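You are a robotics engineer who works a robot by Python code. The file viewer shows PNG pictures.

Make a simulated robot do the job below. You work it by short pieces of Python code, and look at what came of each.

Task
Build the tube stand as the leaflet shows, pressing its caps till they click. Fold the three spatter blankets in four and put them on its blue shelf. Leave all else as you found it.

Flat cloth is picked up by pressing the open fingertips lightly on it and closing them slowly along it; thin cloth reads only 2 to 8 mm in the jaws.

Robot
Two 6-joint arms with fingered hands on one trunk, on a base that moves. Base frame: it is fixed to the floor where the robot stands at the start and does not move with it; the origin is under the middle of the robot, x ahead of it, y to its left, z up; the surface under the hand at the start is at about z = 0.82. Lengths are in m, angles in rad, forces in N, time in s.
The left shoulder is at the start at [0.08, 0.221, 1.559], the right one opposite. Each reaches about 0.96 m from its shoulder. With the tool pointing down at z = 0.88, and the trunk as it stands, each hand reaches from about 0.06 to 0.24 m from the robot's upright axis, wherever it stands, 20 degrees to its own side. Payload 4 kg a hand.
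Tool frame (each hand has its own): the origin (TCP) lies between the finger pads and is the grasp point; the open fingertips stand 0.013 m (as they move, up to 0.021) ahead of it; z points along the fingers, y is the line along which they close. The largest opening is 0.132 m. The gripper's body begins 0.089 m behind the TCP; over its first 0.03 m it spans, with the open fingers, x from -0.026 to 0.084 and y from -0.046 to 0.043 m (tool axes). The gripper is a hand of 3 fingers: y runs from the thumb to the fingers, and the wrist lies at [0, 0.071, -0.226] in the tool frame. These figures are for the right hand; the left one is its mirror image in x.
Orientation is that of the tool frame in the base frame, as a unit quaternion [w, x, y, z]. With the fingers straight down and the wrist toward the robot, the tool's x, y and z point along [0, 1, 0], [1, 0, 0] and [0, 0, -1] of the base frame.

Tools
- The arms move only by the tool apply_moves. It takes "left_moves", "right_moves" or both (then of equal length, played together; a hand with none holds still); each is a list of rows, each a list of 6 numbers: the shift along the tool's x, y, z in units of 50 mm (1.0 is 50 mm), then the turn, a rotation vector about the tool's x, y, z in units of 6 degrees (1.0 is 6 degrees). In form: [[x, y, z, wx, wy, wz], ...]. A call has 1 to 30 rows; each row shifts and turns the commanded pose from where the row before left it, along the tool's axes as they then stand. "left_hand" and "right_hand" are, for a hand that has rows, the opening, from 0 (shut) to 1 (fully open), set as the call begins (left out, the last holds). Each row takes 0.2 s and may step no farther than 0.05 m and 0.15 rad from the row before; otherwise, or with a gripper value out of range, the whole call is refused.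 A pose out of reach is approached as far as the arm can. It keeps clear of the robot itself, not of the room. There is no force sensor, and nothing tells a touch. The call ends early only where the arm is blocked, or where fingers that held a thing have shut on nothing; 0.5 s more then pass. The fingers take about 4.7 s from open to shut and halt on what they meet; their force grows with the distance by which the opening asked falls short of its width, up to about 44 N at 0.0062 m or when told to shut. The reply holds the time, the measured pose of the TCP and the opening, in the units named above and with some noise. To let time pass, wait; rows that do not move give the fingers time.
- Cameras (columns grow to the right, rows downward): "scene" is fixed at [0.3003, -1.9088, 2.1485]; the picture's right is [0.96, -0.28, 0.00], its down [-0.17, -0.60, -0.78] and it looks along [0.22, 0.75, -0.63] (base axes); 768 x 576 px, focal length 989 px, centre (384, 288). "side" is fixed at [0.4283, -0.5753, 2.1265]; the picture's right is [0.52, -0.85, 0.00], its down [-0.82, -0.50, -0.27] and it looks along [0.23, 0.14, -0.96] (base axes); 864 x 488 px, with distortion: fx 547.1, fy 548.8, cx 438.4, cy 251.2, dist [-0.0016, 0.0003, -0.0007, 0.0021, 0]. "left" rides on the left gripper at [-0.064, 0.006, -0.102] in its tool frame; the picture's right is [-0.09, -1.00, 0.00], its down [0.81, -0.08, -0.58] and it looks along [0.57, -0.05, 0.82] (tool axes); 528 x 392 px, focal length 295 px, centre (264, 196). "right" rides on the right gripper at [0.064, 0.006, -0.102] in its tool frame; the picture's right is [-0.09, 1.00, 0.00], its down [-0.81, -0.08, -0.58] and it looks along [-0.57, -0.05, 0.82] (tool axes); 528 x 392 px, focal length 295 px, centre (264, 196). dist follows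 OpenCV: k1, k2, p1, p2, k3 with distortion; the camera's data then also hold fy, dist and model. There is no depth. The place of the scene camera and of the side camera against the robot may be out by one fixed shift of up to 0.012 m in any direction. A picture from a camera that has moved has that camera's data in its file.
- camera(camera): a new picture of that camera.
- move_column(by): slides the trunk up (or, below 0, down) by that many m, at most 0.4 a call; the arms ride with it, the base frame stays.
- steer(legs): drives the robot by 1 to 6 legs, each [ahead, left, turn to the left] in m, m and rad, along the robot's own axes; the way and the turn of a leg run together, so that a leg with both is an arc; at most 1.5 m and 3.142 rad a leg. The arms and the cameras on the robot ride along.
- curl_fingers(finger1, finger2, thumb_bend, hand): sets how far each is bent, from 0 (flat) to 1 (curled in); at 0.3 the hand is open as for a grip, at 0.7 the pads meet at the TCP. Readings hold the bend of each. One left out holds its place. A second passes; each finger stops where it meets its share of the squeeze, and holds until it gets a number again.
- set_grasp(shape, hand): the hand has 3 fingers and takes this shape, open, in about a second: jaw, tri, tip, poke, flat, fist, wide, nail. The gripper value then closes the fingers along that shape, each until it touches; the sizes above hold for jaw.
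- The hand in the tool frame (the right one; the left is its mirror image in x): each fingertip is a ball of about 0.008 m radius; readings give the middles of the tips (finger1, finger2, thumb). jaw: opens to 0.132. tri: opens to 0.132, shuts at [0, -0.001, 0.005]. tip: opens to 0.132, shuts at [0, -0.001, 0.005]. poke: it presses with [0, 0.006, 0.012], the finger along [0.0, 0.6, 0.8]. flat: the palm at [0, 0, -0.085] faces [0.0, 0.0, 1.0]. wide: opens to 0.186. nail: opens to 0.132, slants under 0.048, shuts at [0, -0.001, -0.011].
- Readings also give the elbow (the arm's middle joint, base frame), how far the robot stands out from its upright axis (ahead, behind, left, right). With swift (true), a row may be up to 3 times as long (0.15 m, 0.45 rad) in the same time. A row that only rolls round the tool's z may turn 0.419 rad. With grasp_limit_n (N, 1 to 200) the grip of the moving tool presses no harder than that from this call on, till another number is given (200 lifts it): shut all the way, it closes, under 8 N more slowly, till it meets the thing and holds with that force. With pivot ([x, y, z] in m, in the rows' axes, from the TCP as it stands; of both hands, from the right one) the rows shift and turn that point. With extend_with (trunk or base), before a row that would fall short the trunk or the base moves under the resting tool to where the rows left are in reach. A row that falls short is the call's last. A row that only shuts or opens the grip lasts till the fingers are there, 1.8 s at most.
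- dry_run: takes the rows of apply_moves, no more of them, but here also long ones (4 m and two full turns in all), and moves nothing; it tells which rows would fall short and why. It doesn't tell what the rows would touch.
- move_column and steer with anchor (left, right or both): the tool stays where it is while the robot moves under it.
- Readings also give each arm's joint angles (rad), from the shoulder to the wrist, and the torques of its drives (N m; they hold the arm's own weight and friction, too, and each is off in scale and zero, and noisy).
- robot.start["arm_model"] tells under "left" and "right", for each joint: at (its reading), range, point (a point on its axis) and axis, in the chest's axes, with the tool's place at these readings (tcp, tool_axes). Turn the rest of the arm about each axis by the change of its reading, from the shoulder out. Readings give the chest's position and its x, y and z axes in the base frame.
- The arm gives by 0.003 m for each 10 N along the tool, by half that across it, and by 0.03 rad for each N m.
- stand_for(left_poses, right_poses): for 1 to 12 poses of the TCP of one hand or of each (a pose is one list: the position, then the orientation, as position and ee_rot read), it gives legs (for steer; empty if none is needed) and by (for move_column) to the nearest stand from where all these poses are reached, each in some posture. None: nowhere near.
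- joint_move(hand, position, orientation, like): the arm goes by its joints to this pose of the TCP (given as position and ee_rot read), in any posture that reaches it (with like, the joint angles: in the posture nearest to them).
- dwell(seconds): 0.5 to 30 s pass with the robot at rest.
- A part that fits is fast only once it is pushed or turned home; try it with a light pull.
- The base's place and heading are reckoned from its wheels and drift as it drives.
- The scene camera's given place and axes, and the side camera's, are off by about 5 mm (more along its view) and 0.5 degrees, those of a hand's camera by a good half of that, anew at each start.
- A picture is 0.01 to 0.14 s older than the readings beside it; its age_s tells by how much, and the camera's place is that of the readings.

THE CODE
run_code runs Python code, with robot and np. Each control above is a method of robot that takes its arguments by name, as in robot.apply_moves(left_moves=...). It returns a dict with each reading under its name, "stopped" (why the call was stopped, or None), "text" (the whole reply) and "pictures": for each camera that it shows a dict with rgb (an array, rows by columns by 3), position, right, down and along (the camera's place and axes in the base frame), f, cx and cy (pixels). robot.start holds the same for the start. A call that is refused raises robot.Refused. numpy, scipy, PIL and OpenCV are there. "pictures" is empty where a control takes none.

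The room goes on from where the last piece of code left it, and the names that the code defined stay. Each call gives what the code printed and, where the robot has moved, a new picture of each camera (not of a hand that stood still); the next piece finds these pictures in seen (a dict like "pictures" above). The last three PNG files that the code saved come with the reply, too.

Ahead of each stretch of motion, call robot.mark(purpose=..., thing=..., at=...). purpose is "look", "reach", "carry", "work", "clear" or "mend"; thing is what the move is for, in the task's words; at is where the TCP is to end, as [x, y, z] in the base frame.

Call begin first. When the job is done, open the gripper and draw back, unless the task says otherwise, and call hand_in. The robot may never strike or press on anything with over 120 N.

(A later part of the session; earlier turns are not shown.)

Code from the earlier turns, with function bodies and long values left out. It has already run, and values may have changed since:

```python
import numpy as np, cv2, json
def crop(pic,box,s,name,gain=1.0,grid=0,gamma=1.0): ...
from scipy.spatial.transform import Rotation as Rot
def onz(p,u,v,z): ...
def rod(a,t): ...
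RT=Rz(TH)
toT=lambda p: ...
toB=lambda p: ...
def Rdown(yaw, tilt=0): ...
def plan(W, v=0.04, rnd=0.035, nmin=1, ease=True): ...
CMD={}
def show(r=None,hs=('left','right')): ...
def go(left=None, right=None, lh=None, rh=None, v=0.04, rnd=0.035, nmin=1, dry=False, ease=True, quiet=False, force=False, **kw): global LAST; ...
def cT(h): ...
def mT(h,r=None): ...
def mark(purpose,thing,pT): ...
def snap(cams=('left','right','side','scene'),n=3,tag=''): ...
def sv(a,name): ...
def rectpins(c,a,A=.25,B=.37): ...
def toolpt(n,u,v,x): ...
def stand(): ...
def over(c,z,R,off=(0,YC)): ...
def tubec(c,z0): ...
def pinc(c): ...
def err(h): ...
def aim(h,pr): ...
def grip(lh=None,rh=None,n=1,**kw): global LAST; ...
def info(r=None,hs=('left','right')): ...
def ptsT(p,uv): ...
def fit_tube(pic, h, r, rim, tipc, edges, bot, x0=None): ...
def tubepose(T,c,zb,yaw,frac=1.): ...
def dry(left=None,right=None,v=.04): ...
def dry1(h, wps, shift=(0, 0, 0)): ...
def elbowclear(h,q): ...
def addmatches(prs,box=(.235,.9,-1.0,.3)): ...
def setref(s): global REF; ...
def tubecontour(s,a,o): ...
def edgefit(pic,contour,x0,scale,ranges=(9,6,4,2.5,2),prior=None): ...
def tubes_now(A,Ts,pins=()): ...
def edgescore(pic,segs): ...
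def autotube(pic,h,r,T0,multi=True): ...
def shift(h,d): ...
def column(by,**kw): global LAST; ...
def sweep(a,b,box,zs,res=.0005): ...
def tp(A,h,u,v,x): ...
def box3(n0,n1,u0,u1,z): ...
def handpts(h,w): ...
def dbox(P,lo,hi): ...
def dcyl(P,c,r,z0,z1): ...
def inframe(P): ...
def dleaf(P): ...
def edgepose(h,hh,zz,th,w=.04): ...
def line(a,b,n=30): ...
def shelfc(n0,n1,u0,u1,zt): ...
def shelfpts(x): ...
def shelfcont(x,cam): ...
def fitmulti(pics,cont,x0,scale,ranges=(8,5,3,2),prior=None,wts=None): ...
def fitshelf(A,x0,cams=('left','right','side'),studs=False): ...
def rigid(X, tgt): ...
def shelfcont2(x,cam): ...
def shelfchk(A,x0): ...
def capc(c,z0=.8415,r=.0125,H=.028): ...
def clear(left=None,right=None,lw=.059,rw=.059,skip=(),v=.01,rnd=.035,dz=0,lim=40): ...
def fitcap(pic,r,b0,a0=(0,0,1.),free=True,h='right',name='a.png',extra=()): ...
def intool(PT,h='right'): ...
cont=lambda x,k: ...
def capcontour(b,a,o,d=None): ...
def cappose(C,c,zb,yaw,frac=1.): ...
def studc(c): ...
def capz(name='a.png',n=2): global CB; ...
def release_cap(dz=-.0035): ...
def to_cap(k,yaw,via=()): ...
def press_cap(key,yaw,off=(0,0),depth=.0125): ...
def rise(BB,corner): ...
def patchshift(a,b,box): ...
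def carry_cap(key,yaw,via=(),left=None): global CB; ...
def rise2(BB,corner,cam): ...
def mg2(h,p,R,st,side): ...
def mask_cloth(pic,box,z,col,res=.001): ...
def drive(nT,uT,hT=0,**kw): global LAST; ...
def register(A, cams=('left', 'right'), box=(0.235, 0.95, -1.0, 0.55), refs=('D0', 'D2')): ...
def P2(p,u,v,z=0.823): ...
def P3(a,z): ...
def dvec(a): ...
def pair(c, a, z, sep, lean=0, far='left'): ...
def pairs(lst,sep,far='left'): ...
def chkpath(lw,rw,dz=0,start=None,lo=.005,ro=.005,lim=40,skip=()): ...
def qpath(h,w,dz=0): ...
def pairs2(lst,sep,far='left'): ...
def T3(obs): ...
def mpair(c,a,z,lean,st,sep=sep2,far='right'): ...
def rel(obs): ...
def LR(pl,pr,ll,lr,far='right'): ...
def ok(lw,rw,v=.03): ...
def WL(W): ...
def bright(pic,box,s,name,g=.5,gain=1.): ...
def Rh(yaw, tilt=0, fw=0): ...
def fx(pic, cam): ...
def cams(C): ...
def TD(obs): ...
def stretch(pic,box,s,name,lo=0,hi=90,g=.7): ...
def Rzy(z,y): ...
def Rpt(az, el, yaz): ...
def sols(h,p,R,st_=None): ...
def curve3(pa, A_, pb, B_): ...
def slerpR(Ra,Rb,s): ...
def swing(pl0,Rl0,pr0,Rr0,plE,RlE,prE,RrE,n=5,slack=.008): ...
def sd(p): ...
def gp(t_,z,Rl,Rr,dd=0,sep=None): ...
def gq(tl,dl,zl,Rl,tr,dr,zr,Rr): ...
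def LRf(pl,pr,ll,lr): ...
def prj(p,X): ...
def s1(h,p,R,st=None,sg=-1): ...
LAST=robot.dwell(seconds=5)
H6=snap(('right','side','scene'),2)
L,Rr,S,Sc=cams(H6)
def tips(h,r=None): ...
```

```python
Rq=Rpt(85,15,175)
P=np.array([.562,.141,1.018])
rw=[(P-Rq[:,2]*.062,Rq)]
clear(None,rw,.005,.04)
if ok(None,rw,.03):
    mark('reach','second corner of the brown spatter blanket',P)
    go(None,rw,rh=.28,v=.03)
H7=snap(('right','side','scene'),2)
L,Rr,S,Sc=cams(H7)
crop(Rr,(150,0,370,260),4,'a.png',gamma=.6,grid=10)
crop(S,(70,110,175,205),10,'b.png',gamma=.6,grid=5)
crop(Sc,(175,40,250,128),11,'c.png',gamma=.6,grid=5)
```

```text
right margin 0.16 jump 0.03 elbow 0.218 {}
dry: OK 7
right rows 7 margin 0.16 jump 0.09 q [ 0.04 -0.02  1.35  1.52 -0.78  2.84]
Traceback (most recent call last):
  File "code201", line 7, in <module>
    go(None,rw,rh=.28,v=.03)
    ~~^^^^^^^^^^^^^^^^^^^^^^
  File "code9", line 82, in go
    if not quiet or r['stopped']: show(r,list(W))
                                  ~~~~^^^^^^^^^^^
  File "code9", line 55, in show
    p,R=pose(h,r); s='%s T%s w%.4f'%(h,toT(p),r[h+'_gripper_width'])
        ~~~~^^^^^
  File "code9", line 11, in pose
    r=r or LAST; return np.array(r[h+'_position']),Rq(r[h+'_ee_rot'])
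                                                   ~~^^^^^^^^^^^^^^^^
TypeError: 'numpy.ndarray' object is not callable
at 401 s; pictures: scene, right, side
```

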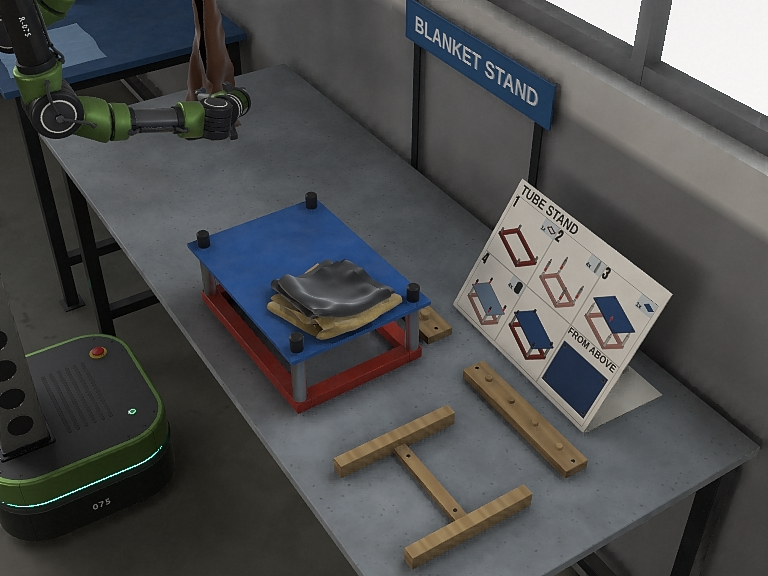

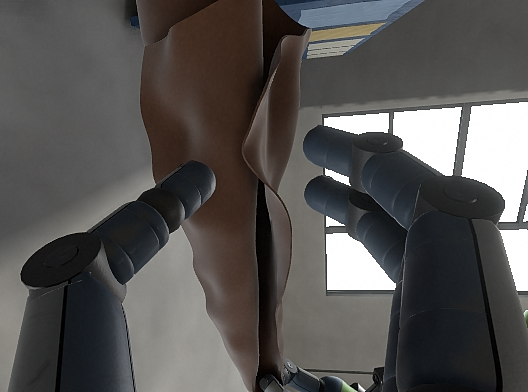

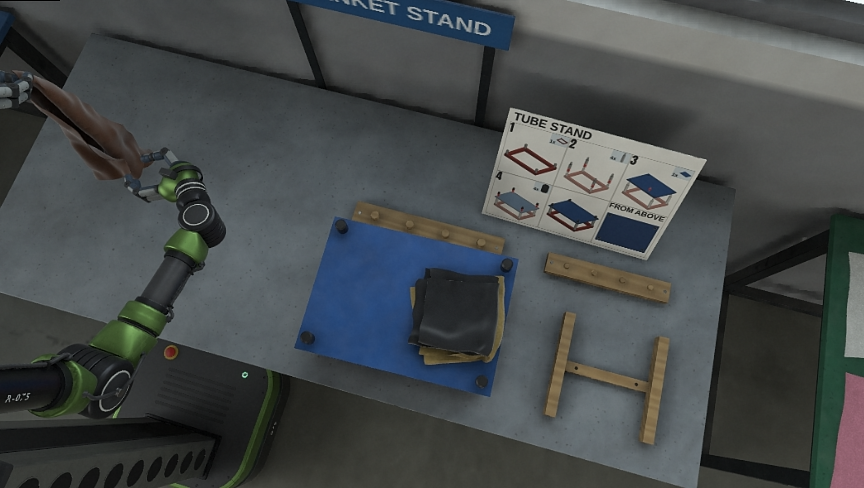

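```python
Rair=Rq
def Rq(q): return Rot.from_quat([q[1],q[2],q[3],q[0]]).as_matrix()
import types,dis
mine={'P','Rg','RH','RF','x','pg','pre','tip','tips','prj','s1','St','Sct','sc','med','d','m','good','full','names','a','st','B0','pH','pr','stH','t','e','p','k','v','h','z','X','s','r','f','fn','nm','o','w','R_','Rr_'}
def gl(co):
    o={i.argval for i in dis.get_instructions(co) if i.opname=='LOAD_GLOBAL'}
    for c in co.co_consts:
        if isinstance(c,types.CodeType): o|=gl(c)
    return o
for k_,f_ in list(globals().items()):
    if isinstance(f_,types.FunctionType) and f_.__globals__ is globals():
        u_=gl(f_.__code__)&mine
        if u_: print(k_,u_)
show()
H7=snap(('right','side'),2)
L,Rr,S,Sc=cams(H7)
crop(Rr,(200,0,350,260),4,'a.png',gamma=.6,grid=10)
crop(S,(80,120,175,205),10,'b.png',gamma=.6,grid=5)
```

```text
left T[0.5849 0.1738 1.2851] w0.0000 err(mm) [-0.1 -1.2  0.1] rot(deg) [ 0.  -0.1  0.2]
right T[0.5564 0.0804 1.034 ] w0.0365 err(mm) [-0.4 -1.  -0. ] rot(deg) [-0.1 -0.   0.2]
at 401 s; pictures: a.png, b.png
```

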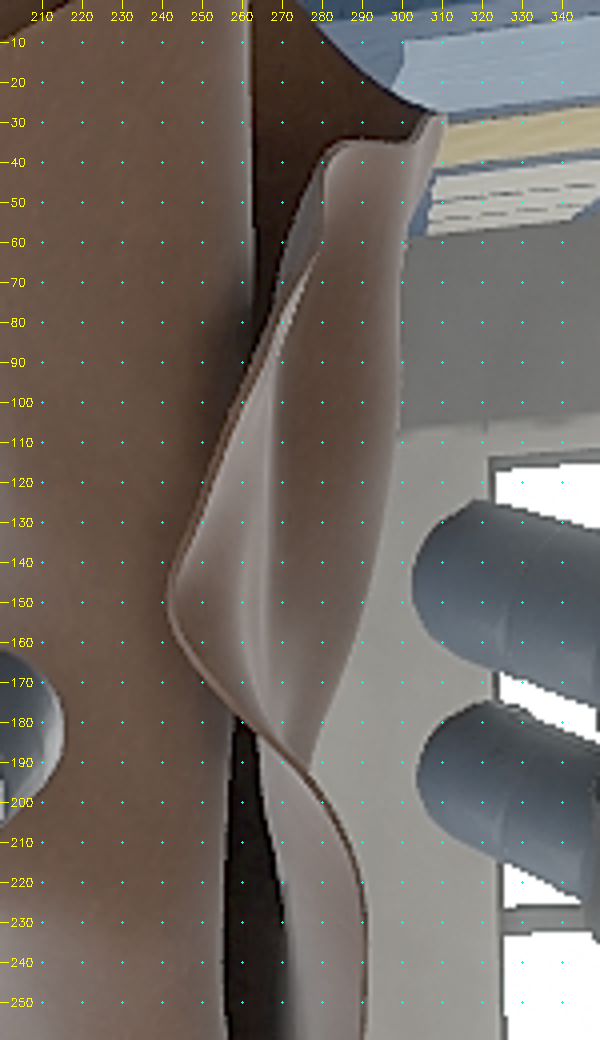

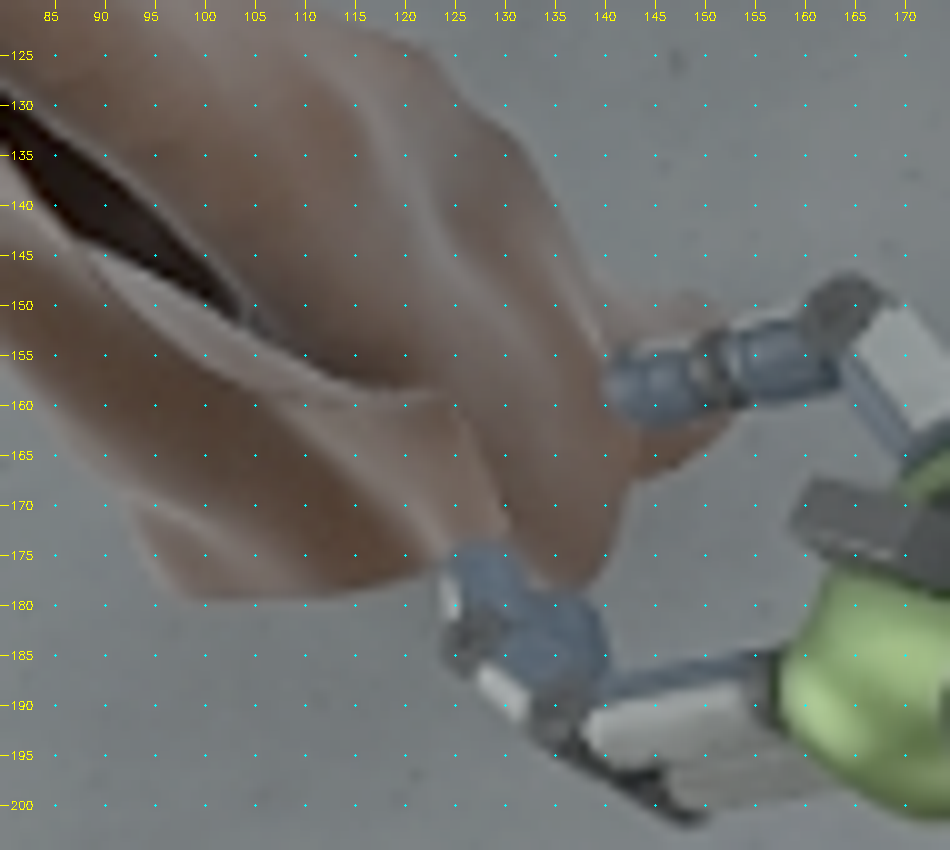

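```python
print('corner',TD([(Rr,280,60),(S,130,172.8)]))
print('bulge',TD([(Rr,242,148),(S,123.7,159)]))
print('edge'); curve3(Rr,[(275,68),(267,83),(258,102),(250,125),(242,148),(255,174),(275,191)],S,[(130.3,174),(128,167),(125.5,161),(123.5,158.7),(118,159.3),(112,158),(103,154),(95,148)])
print('inner fold'); curve3(Rr,[(281,40),(267,110),(266,150)],S,[(126,178),(123,173),(114,164),(105,157),(92,147)])
R6=cams(H6)[1]
print('far fold'); curve3(Rr,[(262.5,30),(262.5,60),(257,200),(256,240)],S,[(135,178),(128,172),(115,161),(104,151),(95,141),(82,130)])
# far panel depth along the thumb's line, by the shading spot
print('spot',T3([(Rr,190,140),(R6,218,122)]))
print(prj(Rr,P))
```

```text
corner (array([0.5527, 0.1332, 0.9861]), array([5.2, 5.2]), 'dist 0.303')
bulge (array([0.5728, 0.1308, 1.0288]), array([0.3, 0.3]), 'dist 0.260')
edge
    [0.5525 0.1295 0.9891] [2.2 2.2]
    [0.5547 0.1265 0.9955] [0.1 0.1]
    [0.5603 0.1271 1.0044] [0.1 0.1]
    [0.571  0.1582 1.0194] [0. 0.]
    [0.5729 0.1327 1.0291] [0. 0.]
    [0.5661 0.1279 1.0438] [0. 0.]
    [0.5527 0.1006 1.0453] [0. 0.]
inner fold
    [0.547  0.1459 0.9741] [0. 0.]
    [0.5589 0.1553 1.0107] [0. 0.]
    [0.5627 0.1635 1.0374] [0. 0.]
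far fold
    [0.5554 0.1329 0.9703] [0. 0.]
    [0.557  0.1353 0.9838] [0. 0.]
    [0.5716 0.1575 1.0713] [0.1 0.1]
    [0.5757 0.1585 1.1036] [0. 0.]
spot (array([0.5978, 0.1141, 1.0165]), array([3.5, 3.5]))
[260.4664 125.1547]
at 401 s; pictures: none, as the robot has not moved
```

```python
P=np.array([.5592,.1410,1.013])
rw=[(P-Rair[:,2]*.03,Rair),(P,Rair)]
if ok(None,rw,.012):
    mark('reach','second corner of the brown spatter blanket',P)
    go(None,rw,rh=.2,v=.012,rnd=.01)
H8=snap(('right','side'),2)
L,Rr,S,Sc=cams(H8)
crop(Rr,(170,0,370,300),3.4,'a.png',gamma=.6,grid=10)
crop(S,(80,120,175,205),10,'b.png',gamma=.6,grid=5)
```

```text
dry: OK 7
right rows 7 margin 0.17 jump 0.03 q [-0.13  0.02  1.24  1.65 -0.62  2.72]
right T[0.5588 0.1399 1.0131] w0.0270 err(mm) [-0.4 -1.1  0.1] rot(deg) [-0.1 -0.   0.2]
at 404 s; pictures: scene, right, side, a.png, b.png
```

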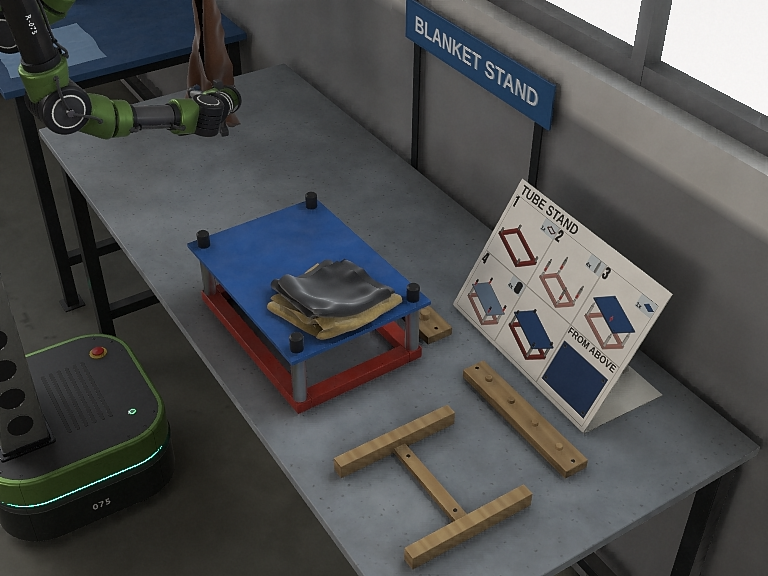

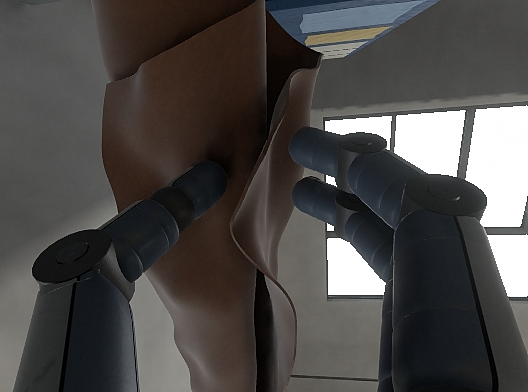

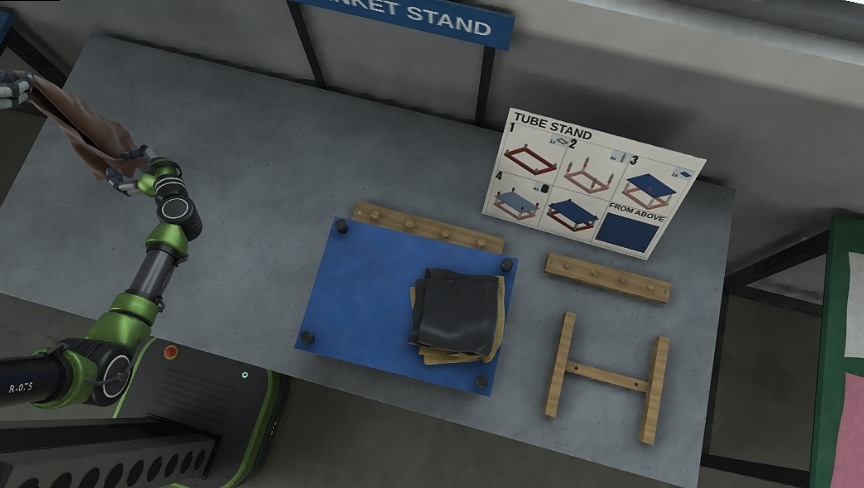

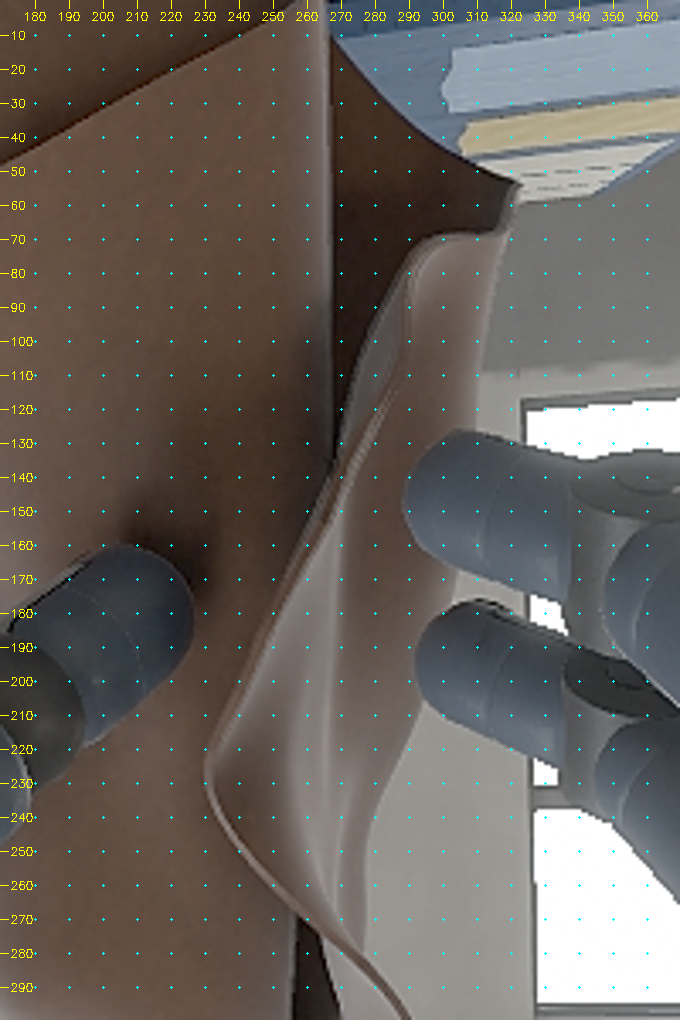

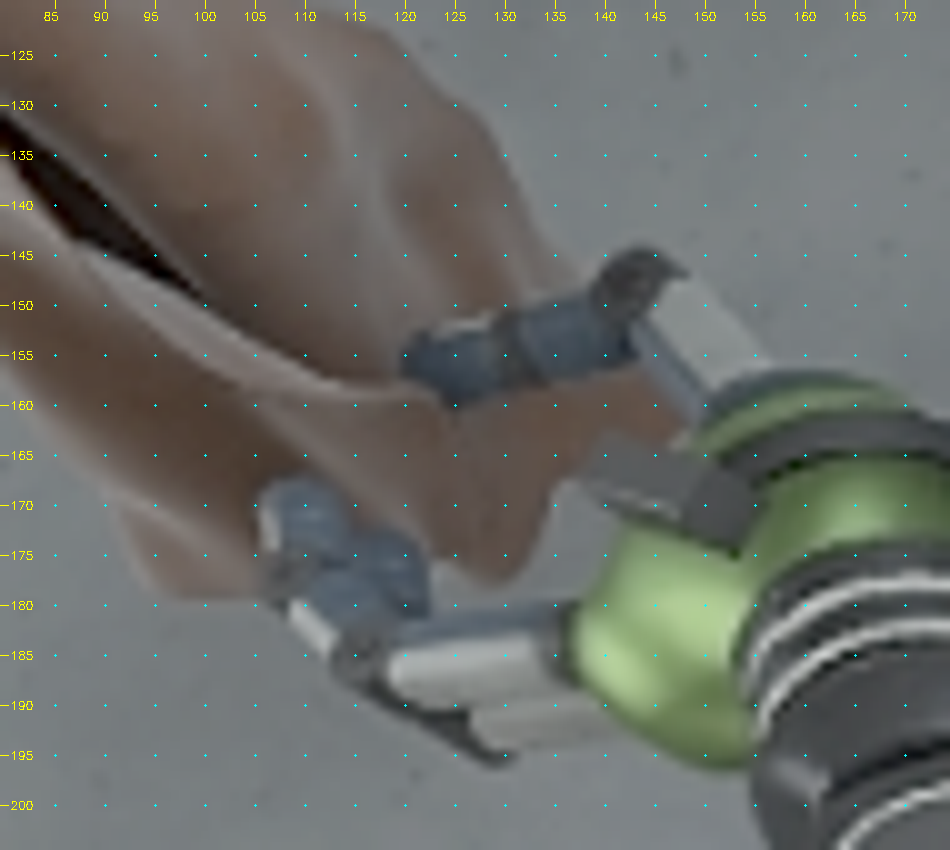

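```python
print(prj(Rr,(.5728,.1308,1.0288)),prj(Rr,(.553,.128,.987)),prj(Rr,(.560,.127,1.004)))
pR,RR_=mT('right')
for X in [T3([(Rr,231,226),(S,122,160)])]: print(X, RR_.T@(X[0]-pR))
for u_ in(.128,.135,.142):
    d_=onz(Rr,231,226,1.1); c_=toT(Rr['position']); dv=toT(d_)-c_
    print((c_+dv*(u_-c_[1])/dv[1]).round(4))
crop(S,(105,145,145,185),22,'b.png',gamma=.6,grid=5)
```

```text
[227.7163 227.9943] [266.1128 120.0204] [250.792  169.9761]
(array([0.5709, 0.133 , 1.0288]), array([1., 1.])) [-0.0136 -0.0126 -0.0097]
[0.5705 0.128  1.0266]
[0.5725 0.135  1.03  ]
[0.5744 0.142  1.0334]
at 404 s; pictures: b.png
```

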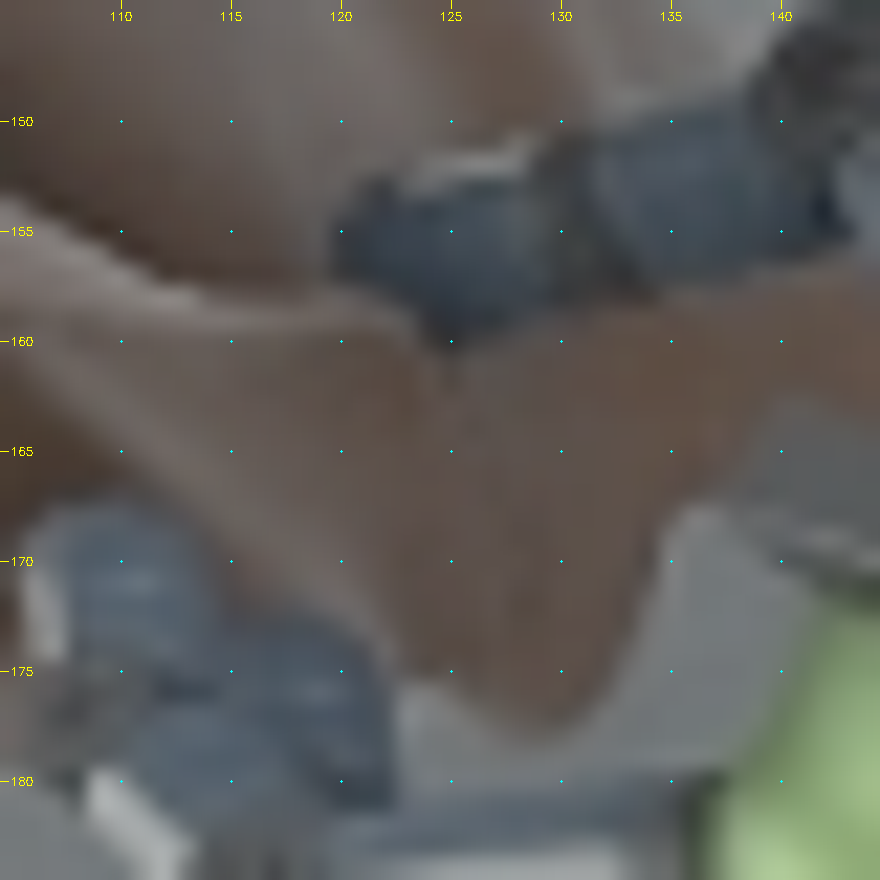

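```python
def tl(obs):
    X,e=T3(obs); return X,e,(RR_.T@(X-pR)).round(4)
for sp in[(123,174),(125,174),(127,174),(123,171)]: print(sp,tl([(Rr,287,110),(S,*sp)]))
for a_ in[(275,132),(262,158),(248,188)]:
    best=min((tl([(Rr,*a_),(S,*b)]) for b in np.c_[np.linspace(123,122.5,30),np.linspace(174,160,30)]),key=lambda x:x[1].sum()); print(a_,best)
H8b=snap(('right','side'),8)
L,Rr,S,Sc=cams(H8b)
x0,y0,x1,y1=105,148,140,183
a_=S['rgb'][y0:y1,x0:x1].astype(float); a_=np.clip((a_-25)/55,0,1)
sv(cv2.resize((a_*255).astype(np.uint8),None,fx=24,fy=24,interpolation=cv2.INTER_CUBIC),'b.png')
crop(Rr,(200,50,340,260),4.6,'a.png',gamma=.6,grid=10)
```

```text
(123, 174) (array([0.5486, 0.1475, 0.9862]), array([2.2, 2.2]), array([0.0242, 0.0108, 0.0135]))
(125, 174) (array([0.5492, 0.1432, 0.986 ]), array([3., 3.]), array([0.0255, 0.0099, 0.0095]))
(127, 174) (array([0.5497, 0.1389, 0.9859]), array([3.7, 3.7]), array([0.0267, 0.009 , 0.0054]))
(123, 171) (array([0.5518, 0.1497, 0.9871]), array([5.4, 5.4]), array([0.0227, 0.0078, 0.0156]))
(275, 132) (array([0.5514, 0.1436, 0.9934]), array([0.2, 0.2]), array([0.0182, 0.0077, 0.0081]))
(262, 158) (array([0.5573, 0.141 , 1.003 ]), array([0.1, 0.1]), array([0.0095, 0.0016, 0.0036]))
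(248, 188) (array([0.5638, 0.1376, 1.0143]), array([0.1, 0.1]), array([-0.0007, -0.0052, -0.0021]))
at 404 s; pictures: b.png, a.png
```

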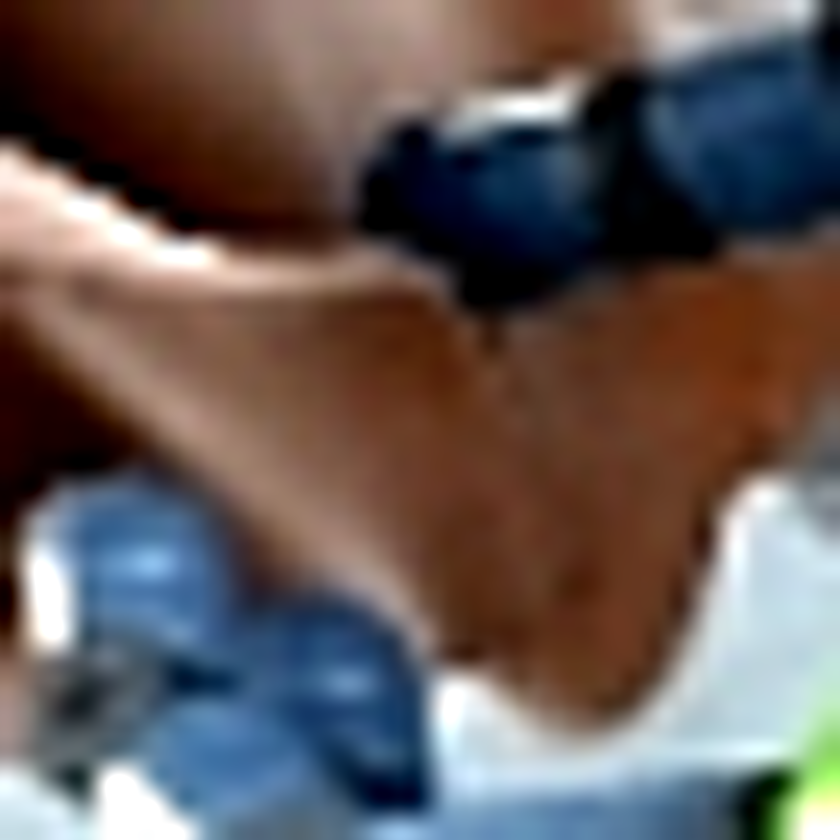

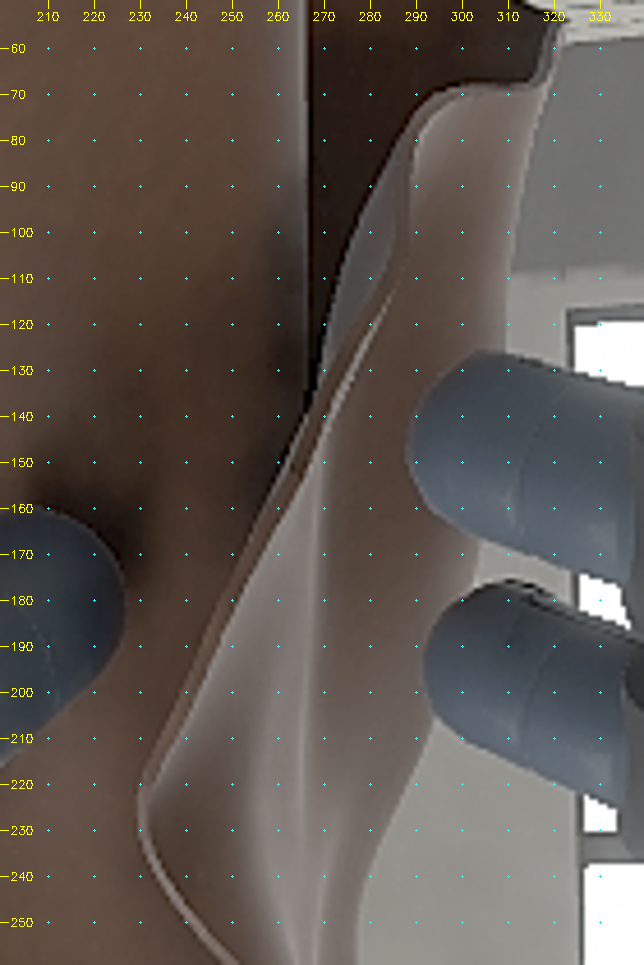

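```python
P2_=P+Rair[:,2]*.008+np.array([-.001,0,.001])
go(None,[(P2_,Rair)],rh=.13,v=.004,ease=False)
H9=snap(('right','side'),3)
L,Rr,S,Sc=cams(H9); pR,RR_=mT('right')
x0,y0,x1,y1=100,145,140,185
a_=S['rgb'][y0:y1,x0:x1].astype(float); a_=np.clip((a_-25)/55,0,1)
sv(cv2.resize((a_*255).astype(np.uint8),None,fx=20,fy=20,interpolation=cv2.INTER_CUBIC),'b.png')
crop(Rr,(190,50,340,280),4.2,'a.png',gamma=.6,grid=10)
```

```text
right rows 2 margin 0.28 jump 0.03 q [-0.15  0.02  1.24  1.67 -0.6   2.71]
right T[0.5587 0.1475 1.0123] w0.0139 err(mm) [-0.2 -1.2  0.4] rot(deg) [-0.2 -0.1  0.2]
at 408 s; pictures: scene, right, side, b.png, a.png
```

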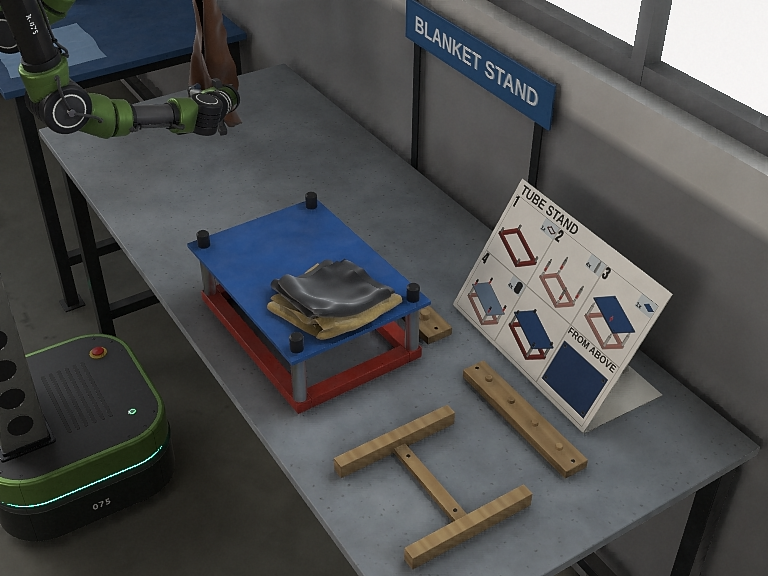

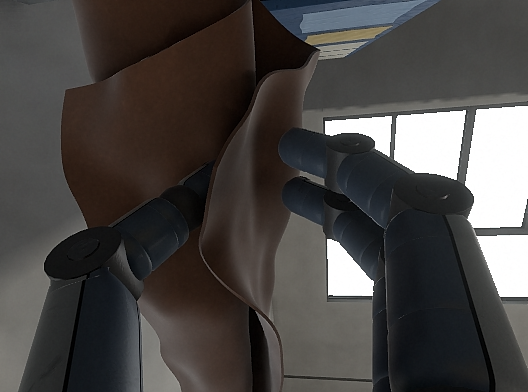

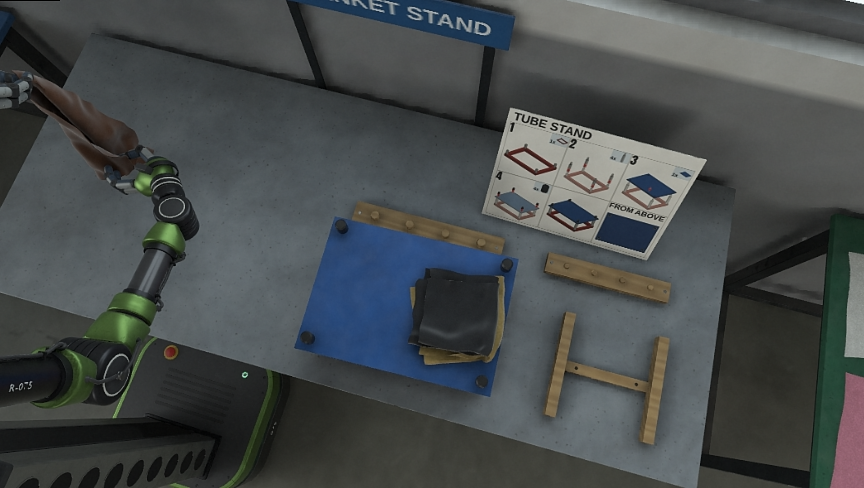

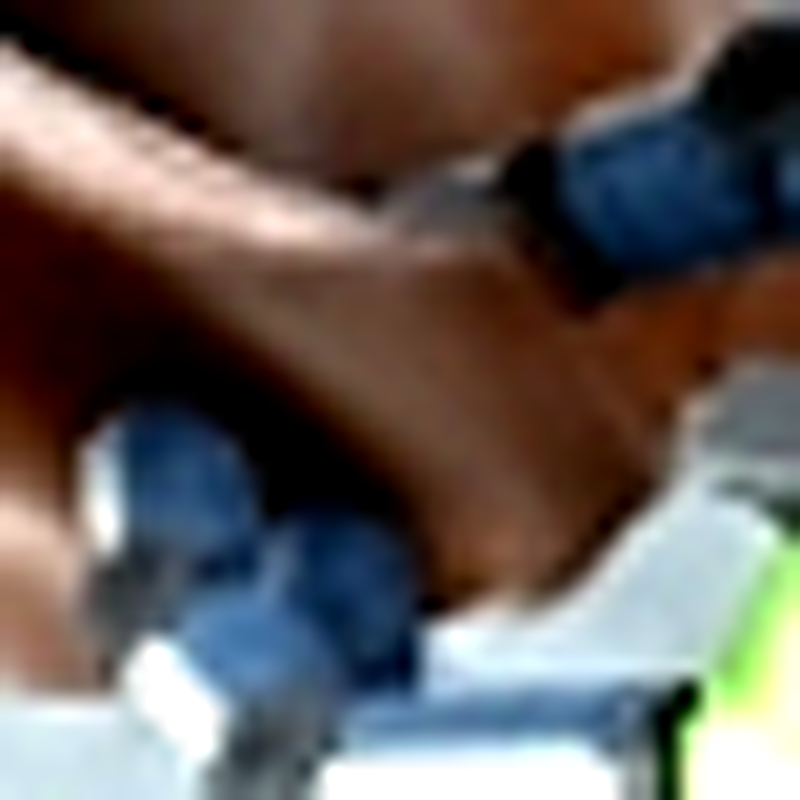

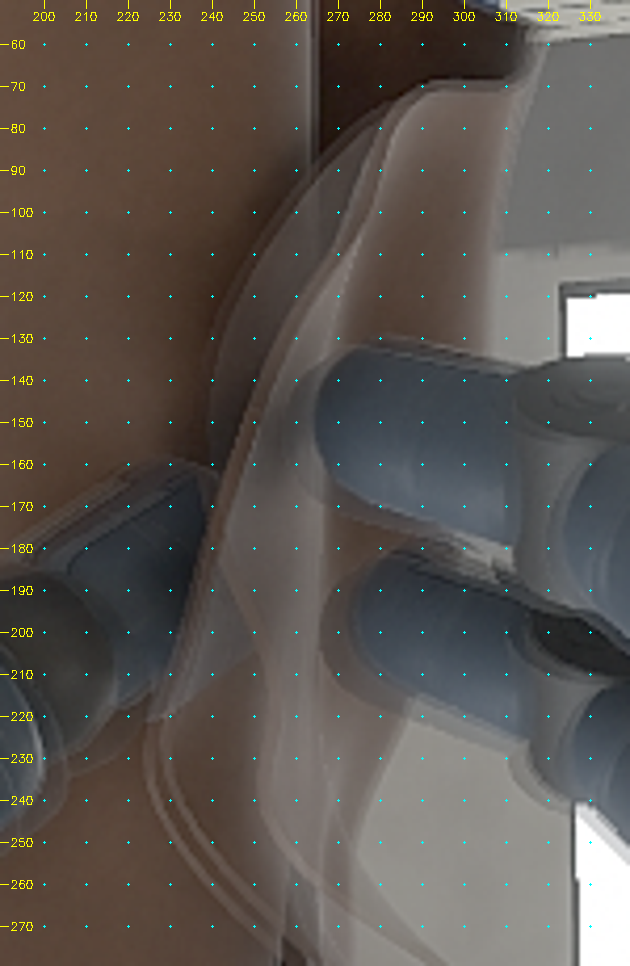

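```python
grip(rh=0)
H10=snap(('right','side'),2)
L,Rr,S,Sc=cams(H10); pR,RR_=mT('right')
crop(Rr,(150,30,370,300),3.6,'a.png',gamma=.6,grid=10)
crop(S,(80,120,175,205),10,'b.png',gamma=.6,grid=5)
print(np.linalg.norm(mT('left')[0]-pR))
```

```text
right T[0.5588 0.1475 1.0125] w0.0000 err(mm) [-0.1 -1.2  0.6] rot(deg) [-0.2 -0.1  0.2]
0.27491964280494763
at 412 s; pictures: scene, right, side, a.png, b.png
```

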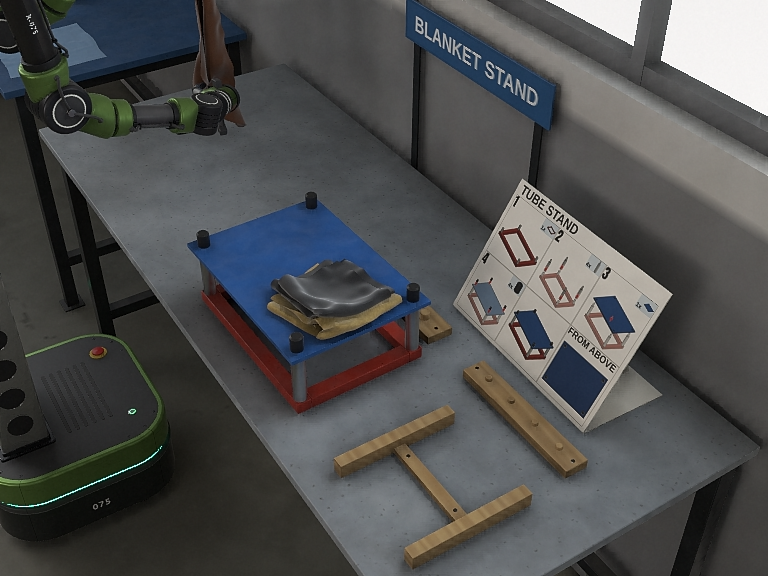

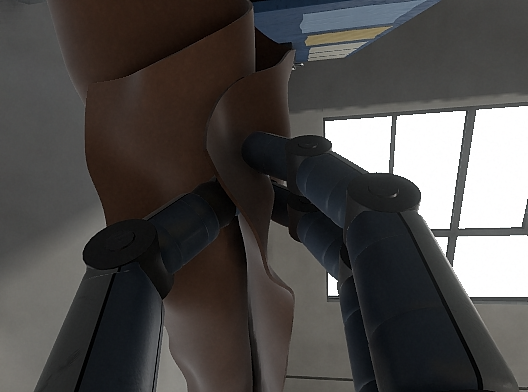

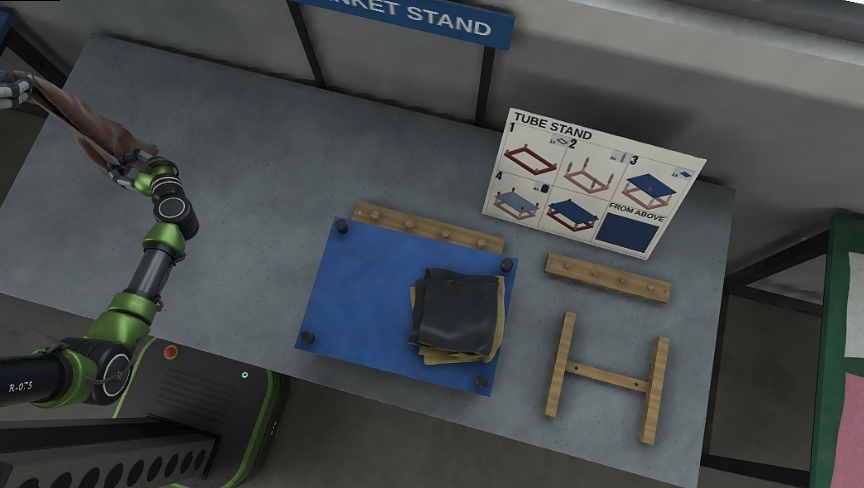

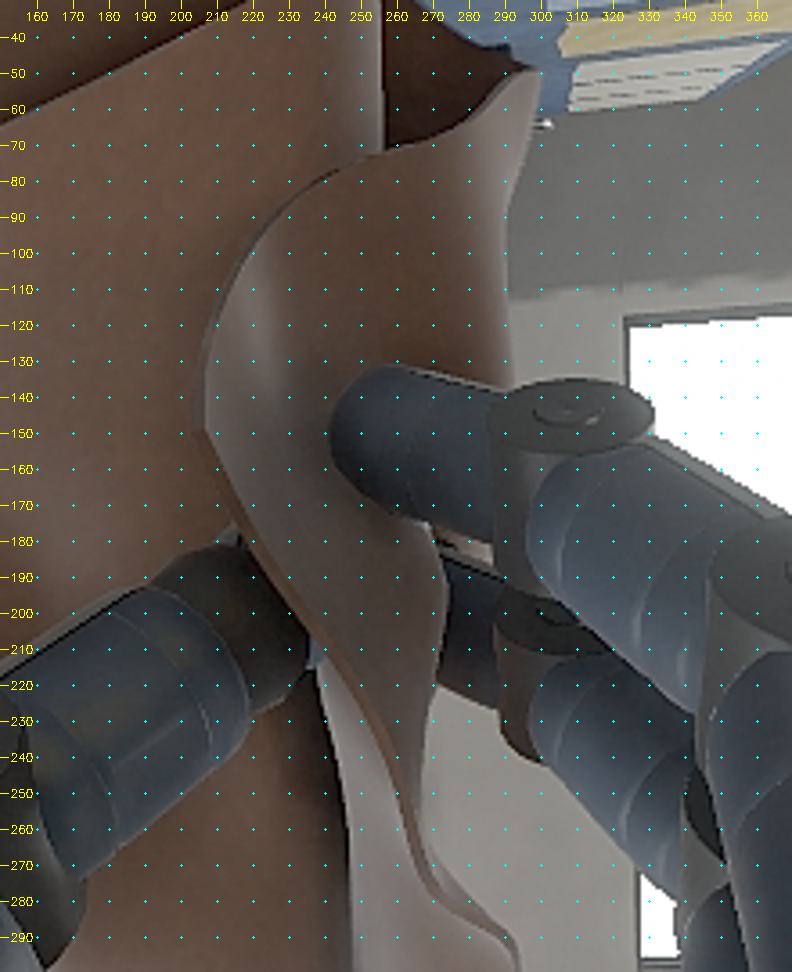

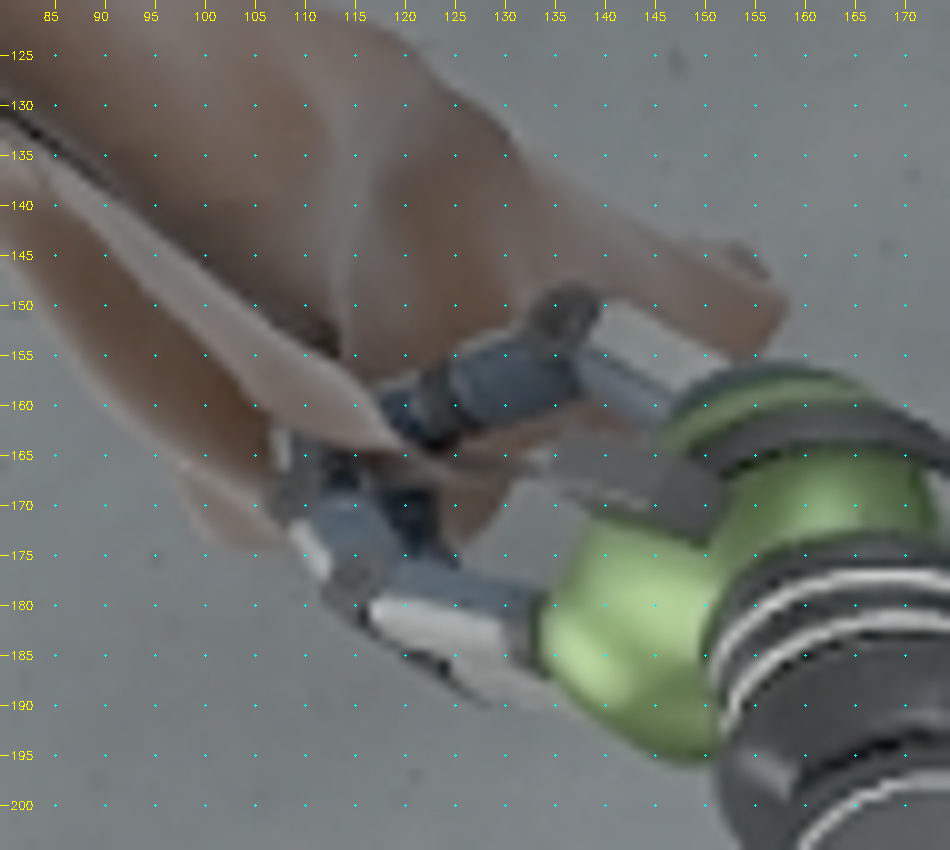

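```python
CG=np.array([.53,.076]); sepG=.272
(plE,RlE),(prE,RrE)=gp(.10,1.20,Rh(75,0,26),Rdown(-140))
pl0,Rl0=cT('left'); pr0,Rr0=cT('right')
lw0,rw0=swing(pl0,Rl0,pr0,Rr0,plE,RlE,prE,RrE,n=7,slack=.016)
Rs_=[Rh(-88,0,52),Rh(-60,0,61),Rh(-30,0,68),Rh(0,0,67),Rh(30,0,57),Rh(56,0,42),RlE]
zs=[1.283,1.278,1.27,1.258,1.243,1.223,1.20]
lw=[];rw=[]
for (a_,_),(b_,Rb),R_,z_ in zip(lw0,rw0,Rs_,zs):
    dz=np.array([0,0,z_-a_[2]]); lw.append((a_+dz,R_)); rw.append((b_+dz,Rb))
qpath('left',lw); qpath('right',rw)
clear(lw,rw,.005,.005)
print(ok(lw,rw,.045))
W={h:[CMD[h]]+[(toB(p),RT@R) for p,R in w] for h,w in(('left',lw),('right',rw))}; PL=plan(W,.045)
print(np.round([np.linalg.norm((a[0]+.005*a[1][:,2])-(b[0]+.005*b[1][:,2])) for a,b in zip(PL['left'],PL['right'])],3))
```

```text
left [0.576 0.185 1.283] [-0.63  0.12  2.21 -1.11 -1.84 -1.17] m 0.17 ec 0.23
   left [0.566 0.195 1.278] [-0.61  0.06  2.26 -0.94 -1.95 -0.65] m 0.06 ec 0.22
   left [0.557 0.205 1.27 ] [-0.54 -0.03  2.35 -0.6  -1.92 -0.11] m 0.09 ec 0.20
   left [0.547 0.215 1.258] [-0.4  -0.1   2.41 -0.18 -1.87  0.3 ] m 0.14 ec 0.19
   left [0.538 0.225 1.243] [-0.23 -0.08  2.42  0.25 -1.9   0.72] m 0.11 ec 0.20
   left [0.529 0.235 1.223] [-0.11 -0.03  2.37  0.57 -1.92  1.18] m 0.09 ec 0.21
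   left [0.519 0.244 1.2  ] [-0.04  0.02  2.28  0.72 -1.93  1.57] m 0.07 ec 0.23
   right [0.589 0.115 1.025] [-0.06  0.1   1.3   1.33 -0.74  2.85] m 0.15 ec 0.25
   right [0.616 0.086 1.046] [-0.02  0.18  1.35  1.1  -0.88  2.91] m 0.09 ec 0.28
   right [0.641 0.063 1.071] [-0.01  0.26  1.4   0.91 -1.01  2.92] m 0.08 ec 0.30
   right [0.661 0.046 1.1  ] [-0.03  0.34  1.45  0.75 -1.14  2.9 ] m 0.10 ec 0.33
   right [0.677 0.035 1.132] [-0.07  0.42  1.49  0.6  -1.26  2.86] m 0.15 ec 0.35
   right [0.689 0.032 1.165] [-0.12  0.48  1.53  0.46 -1.37  2.79] m 0.21 ec 0.37
   right [0.694 0.036 1.2  ] [-0.2   0.54  1.57  0.31 -1.48  2.72] m 0.28 ec 0.38
left margin 0.05 jump 0.03 elbow 0.194 {}
right margin 0.08 jump 0.03 elbow 0.227 {}
hand-hand 186
dry: OK 27
True
[0.271 0.268 0.265 0.263 0.261 0.26  0.259 0.258 0.256 0.256 0.256 0.255 0.254 0.254 0.255 0.255 0.255 0.255 0.256 0.257 0.258 0.26  0.262 0.263 0.266 0.269
 0.271]
at 412 s; pictures: scene, side
```

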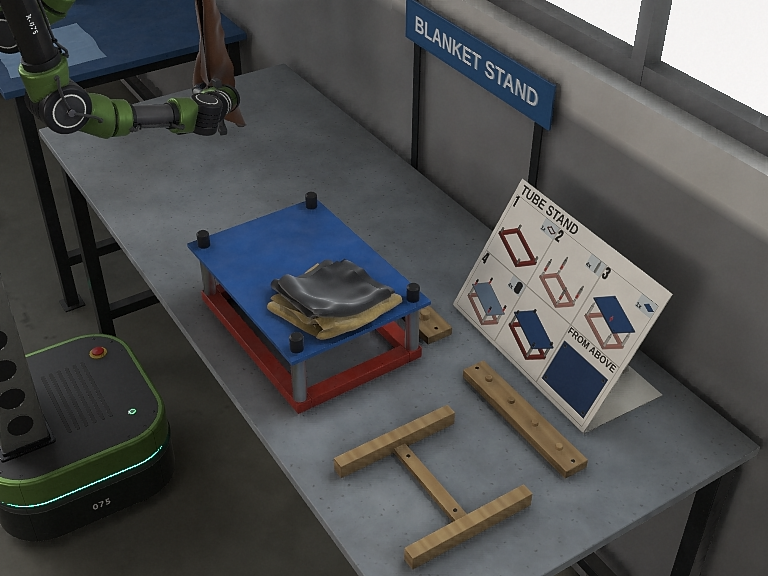

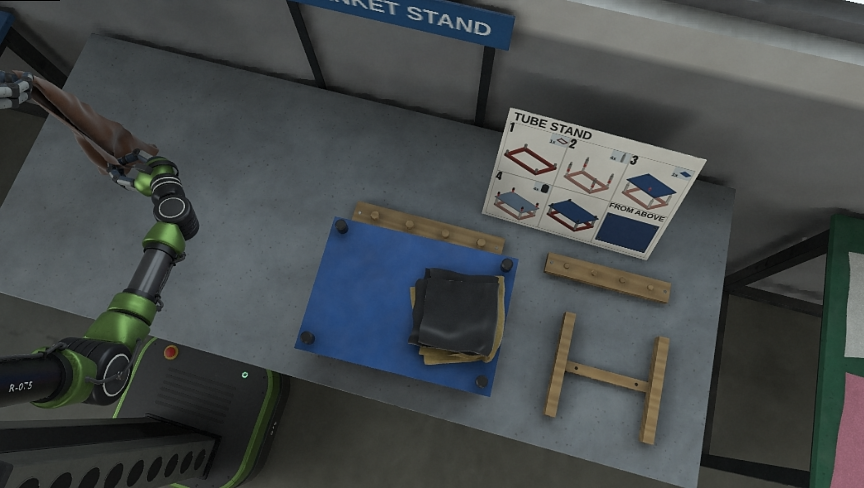

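```python
mark('work','fold the brown spatter blanket',prE)
r=go(lw,rw,v=.045)
LAST=robot.dwell(seconds=2)
H11=snap(('left','right','side','scene'),2)
L,Rr,S,Sc=cams(H11)
crop(S,(0,20,260,270),3.8,'a.png',gamma=.6,grid=10)
crop(Sc,(120,0,330,190),4.6,'b.png',gamma=.6,grid=10)
```

```text
left rows 27 margin 0.05 jump 0.14 q [-0.04  0.02  2.28  0.72 -1.93  1.57]
right rows 27 margin 0.08 jump 0.11 q [-0.2   0.54  1.57  0.31 -1.48  2.72]
left T[0.5192 0.2431 1.1997] w0.0000 err(mm) [ 0.  -1.3 -0.3] rot(deg) [-0.2  0.2 -0.2]
right T[0.6934 0.0339 1.2005] w0.0000 err(mm) [-0.7 -2.2  0.5] rot(deg) [ 0.1  0.1 -0. ]
at 421 s; pictures: scene, right, left, side, a.png, b.png
```

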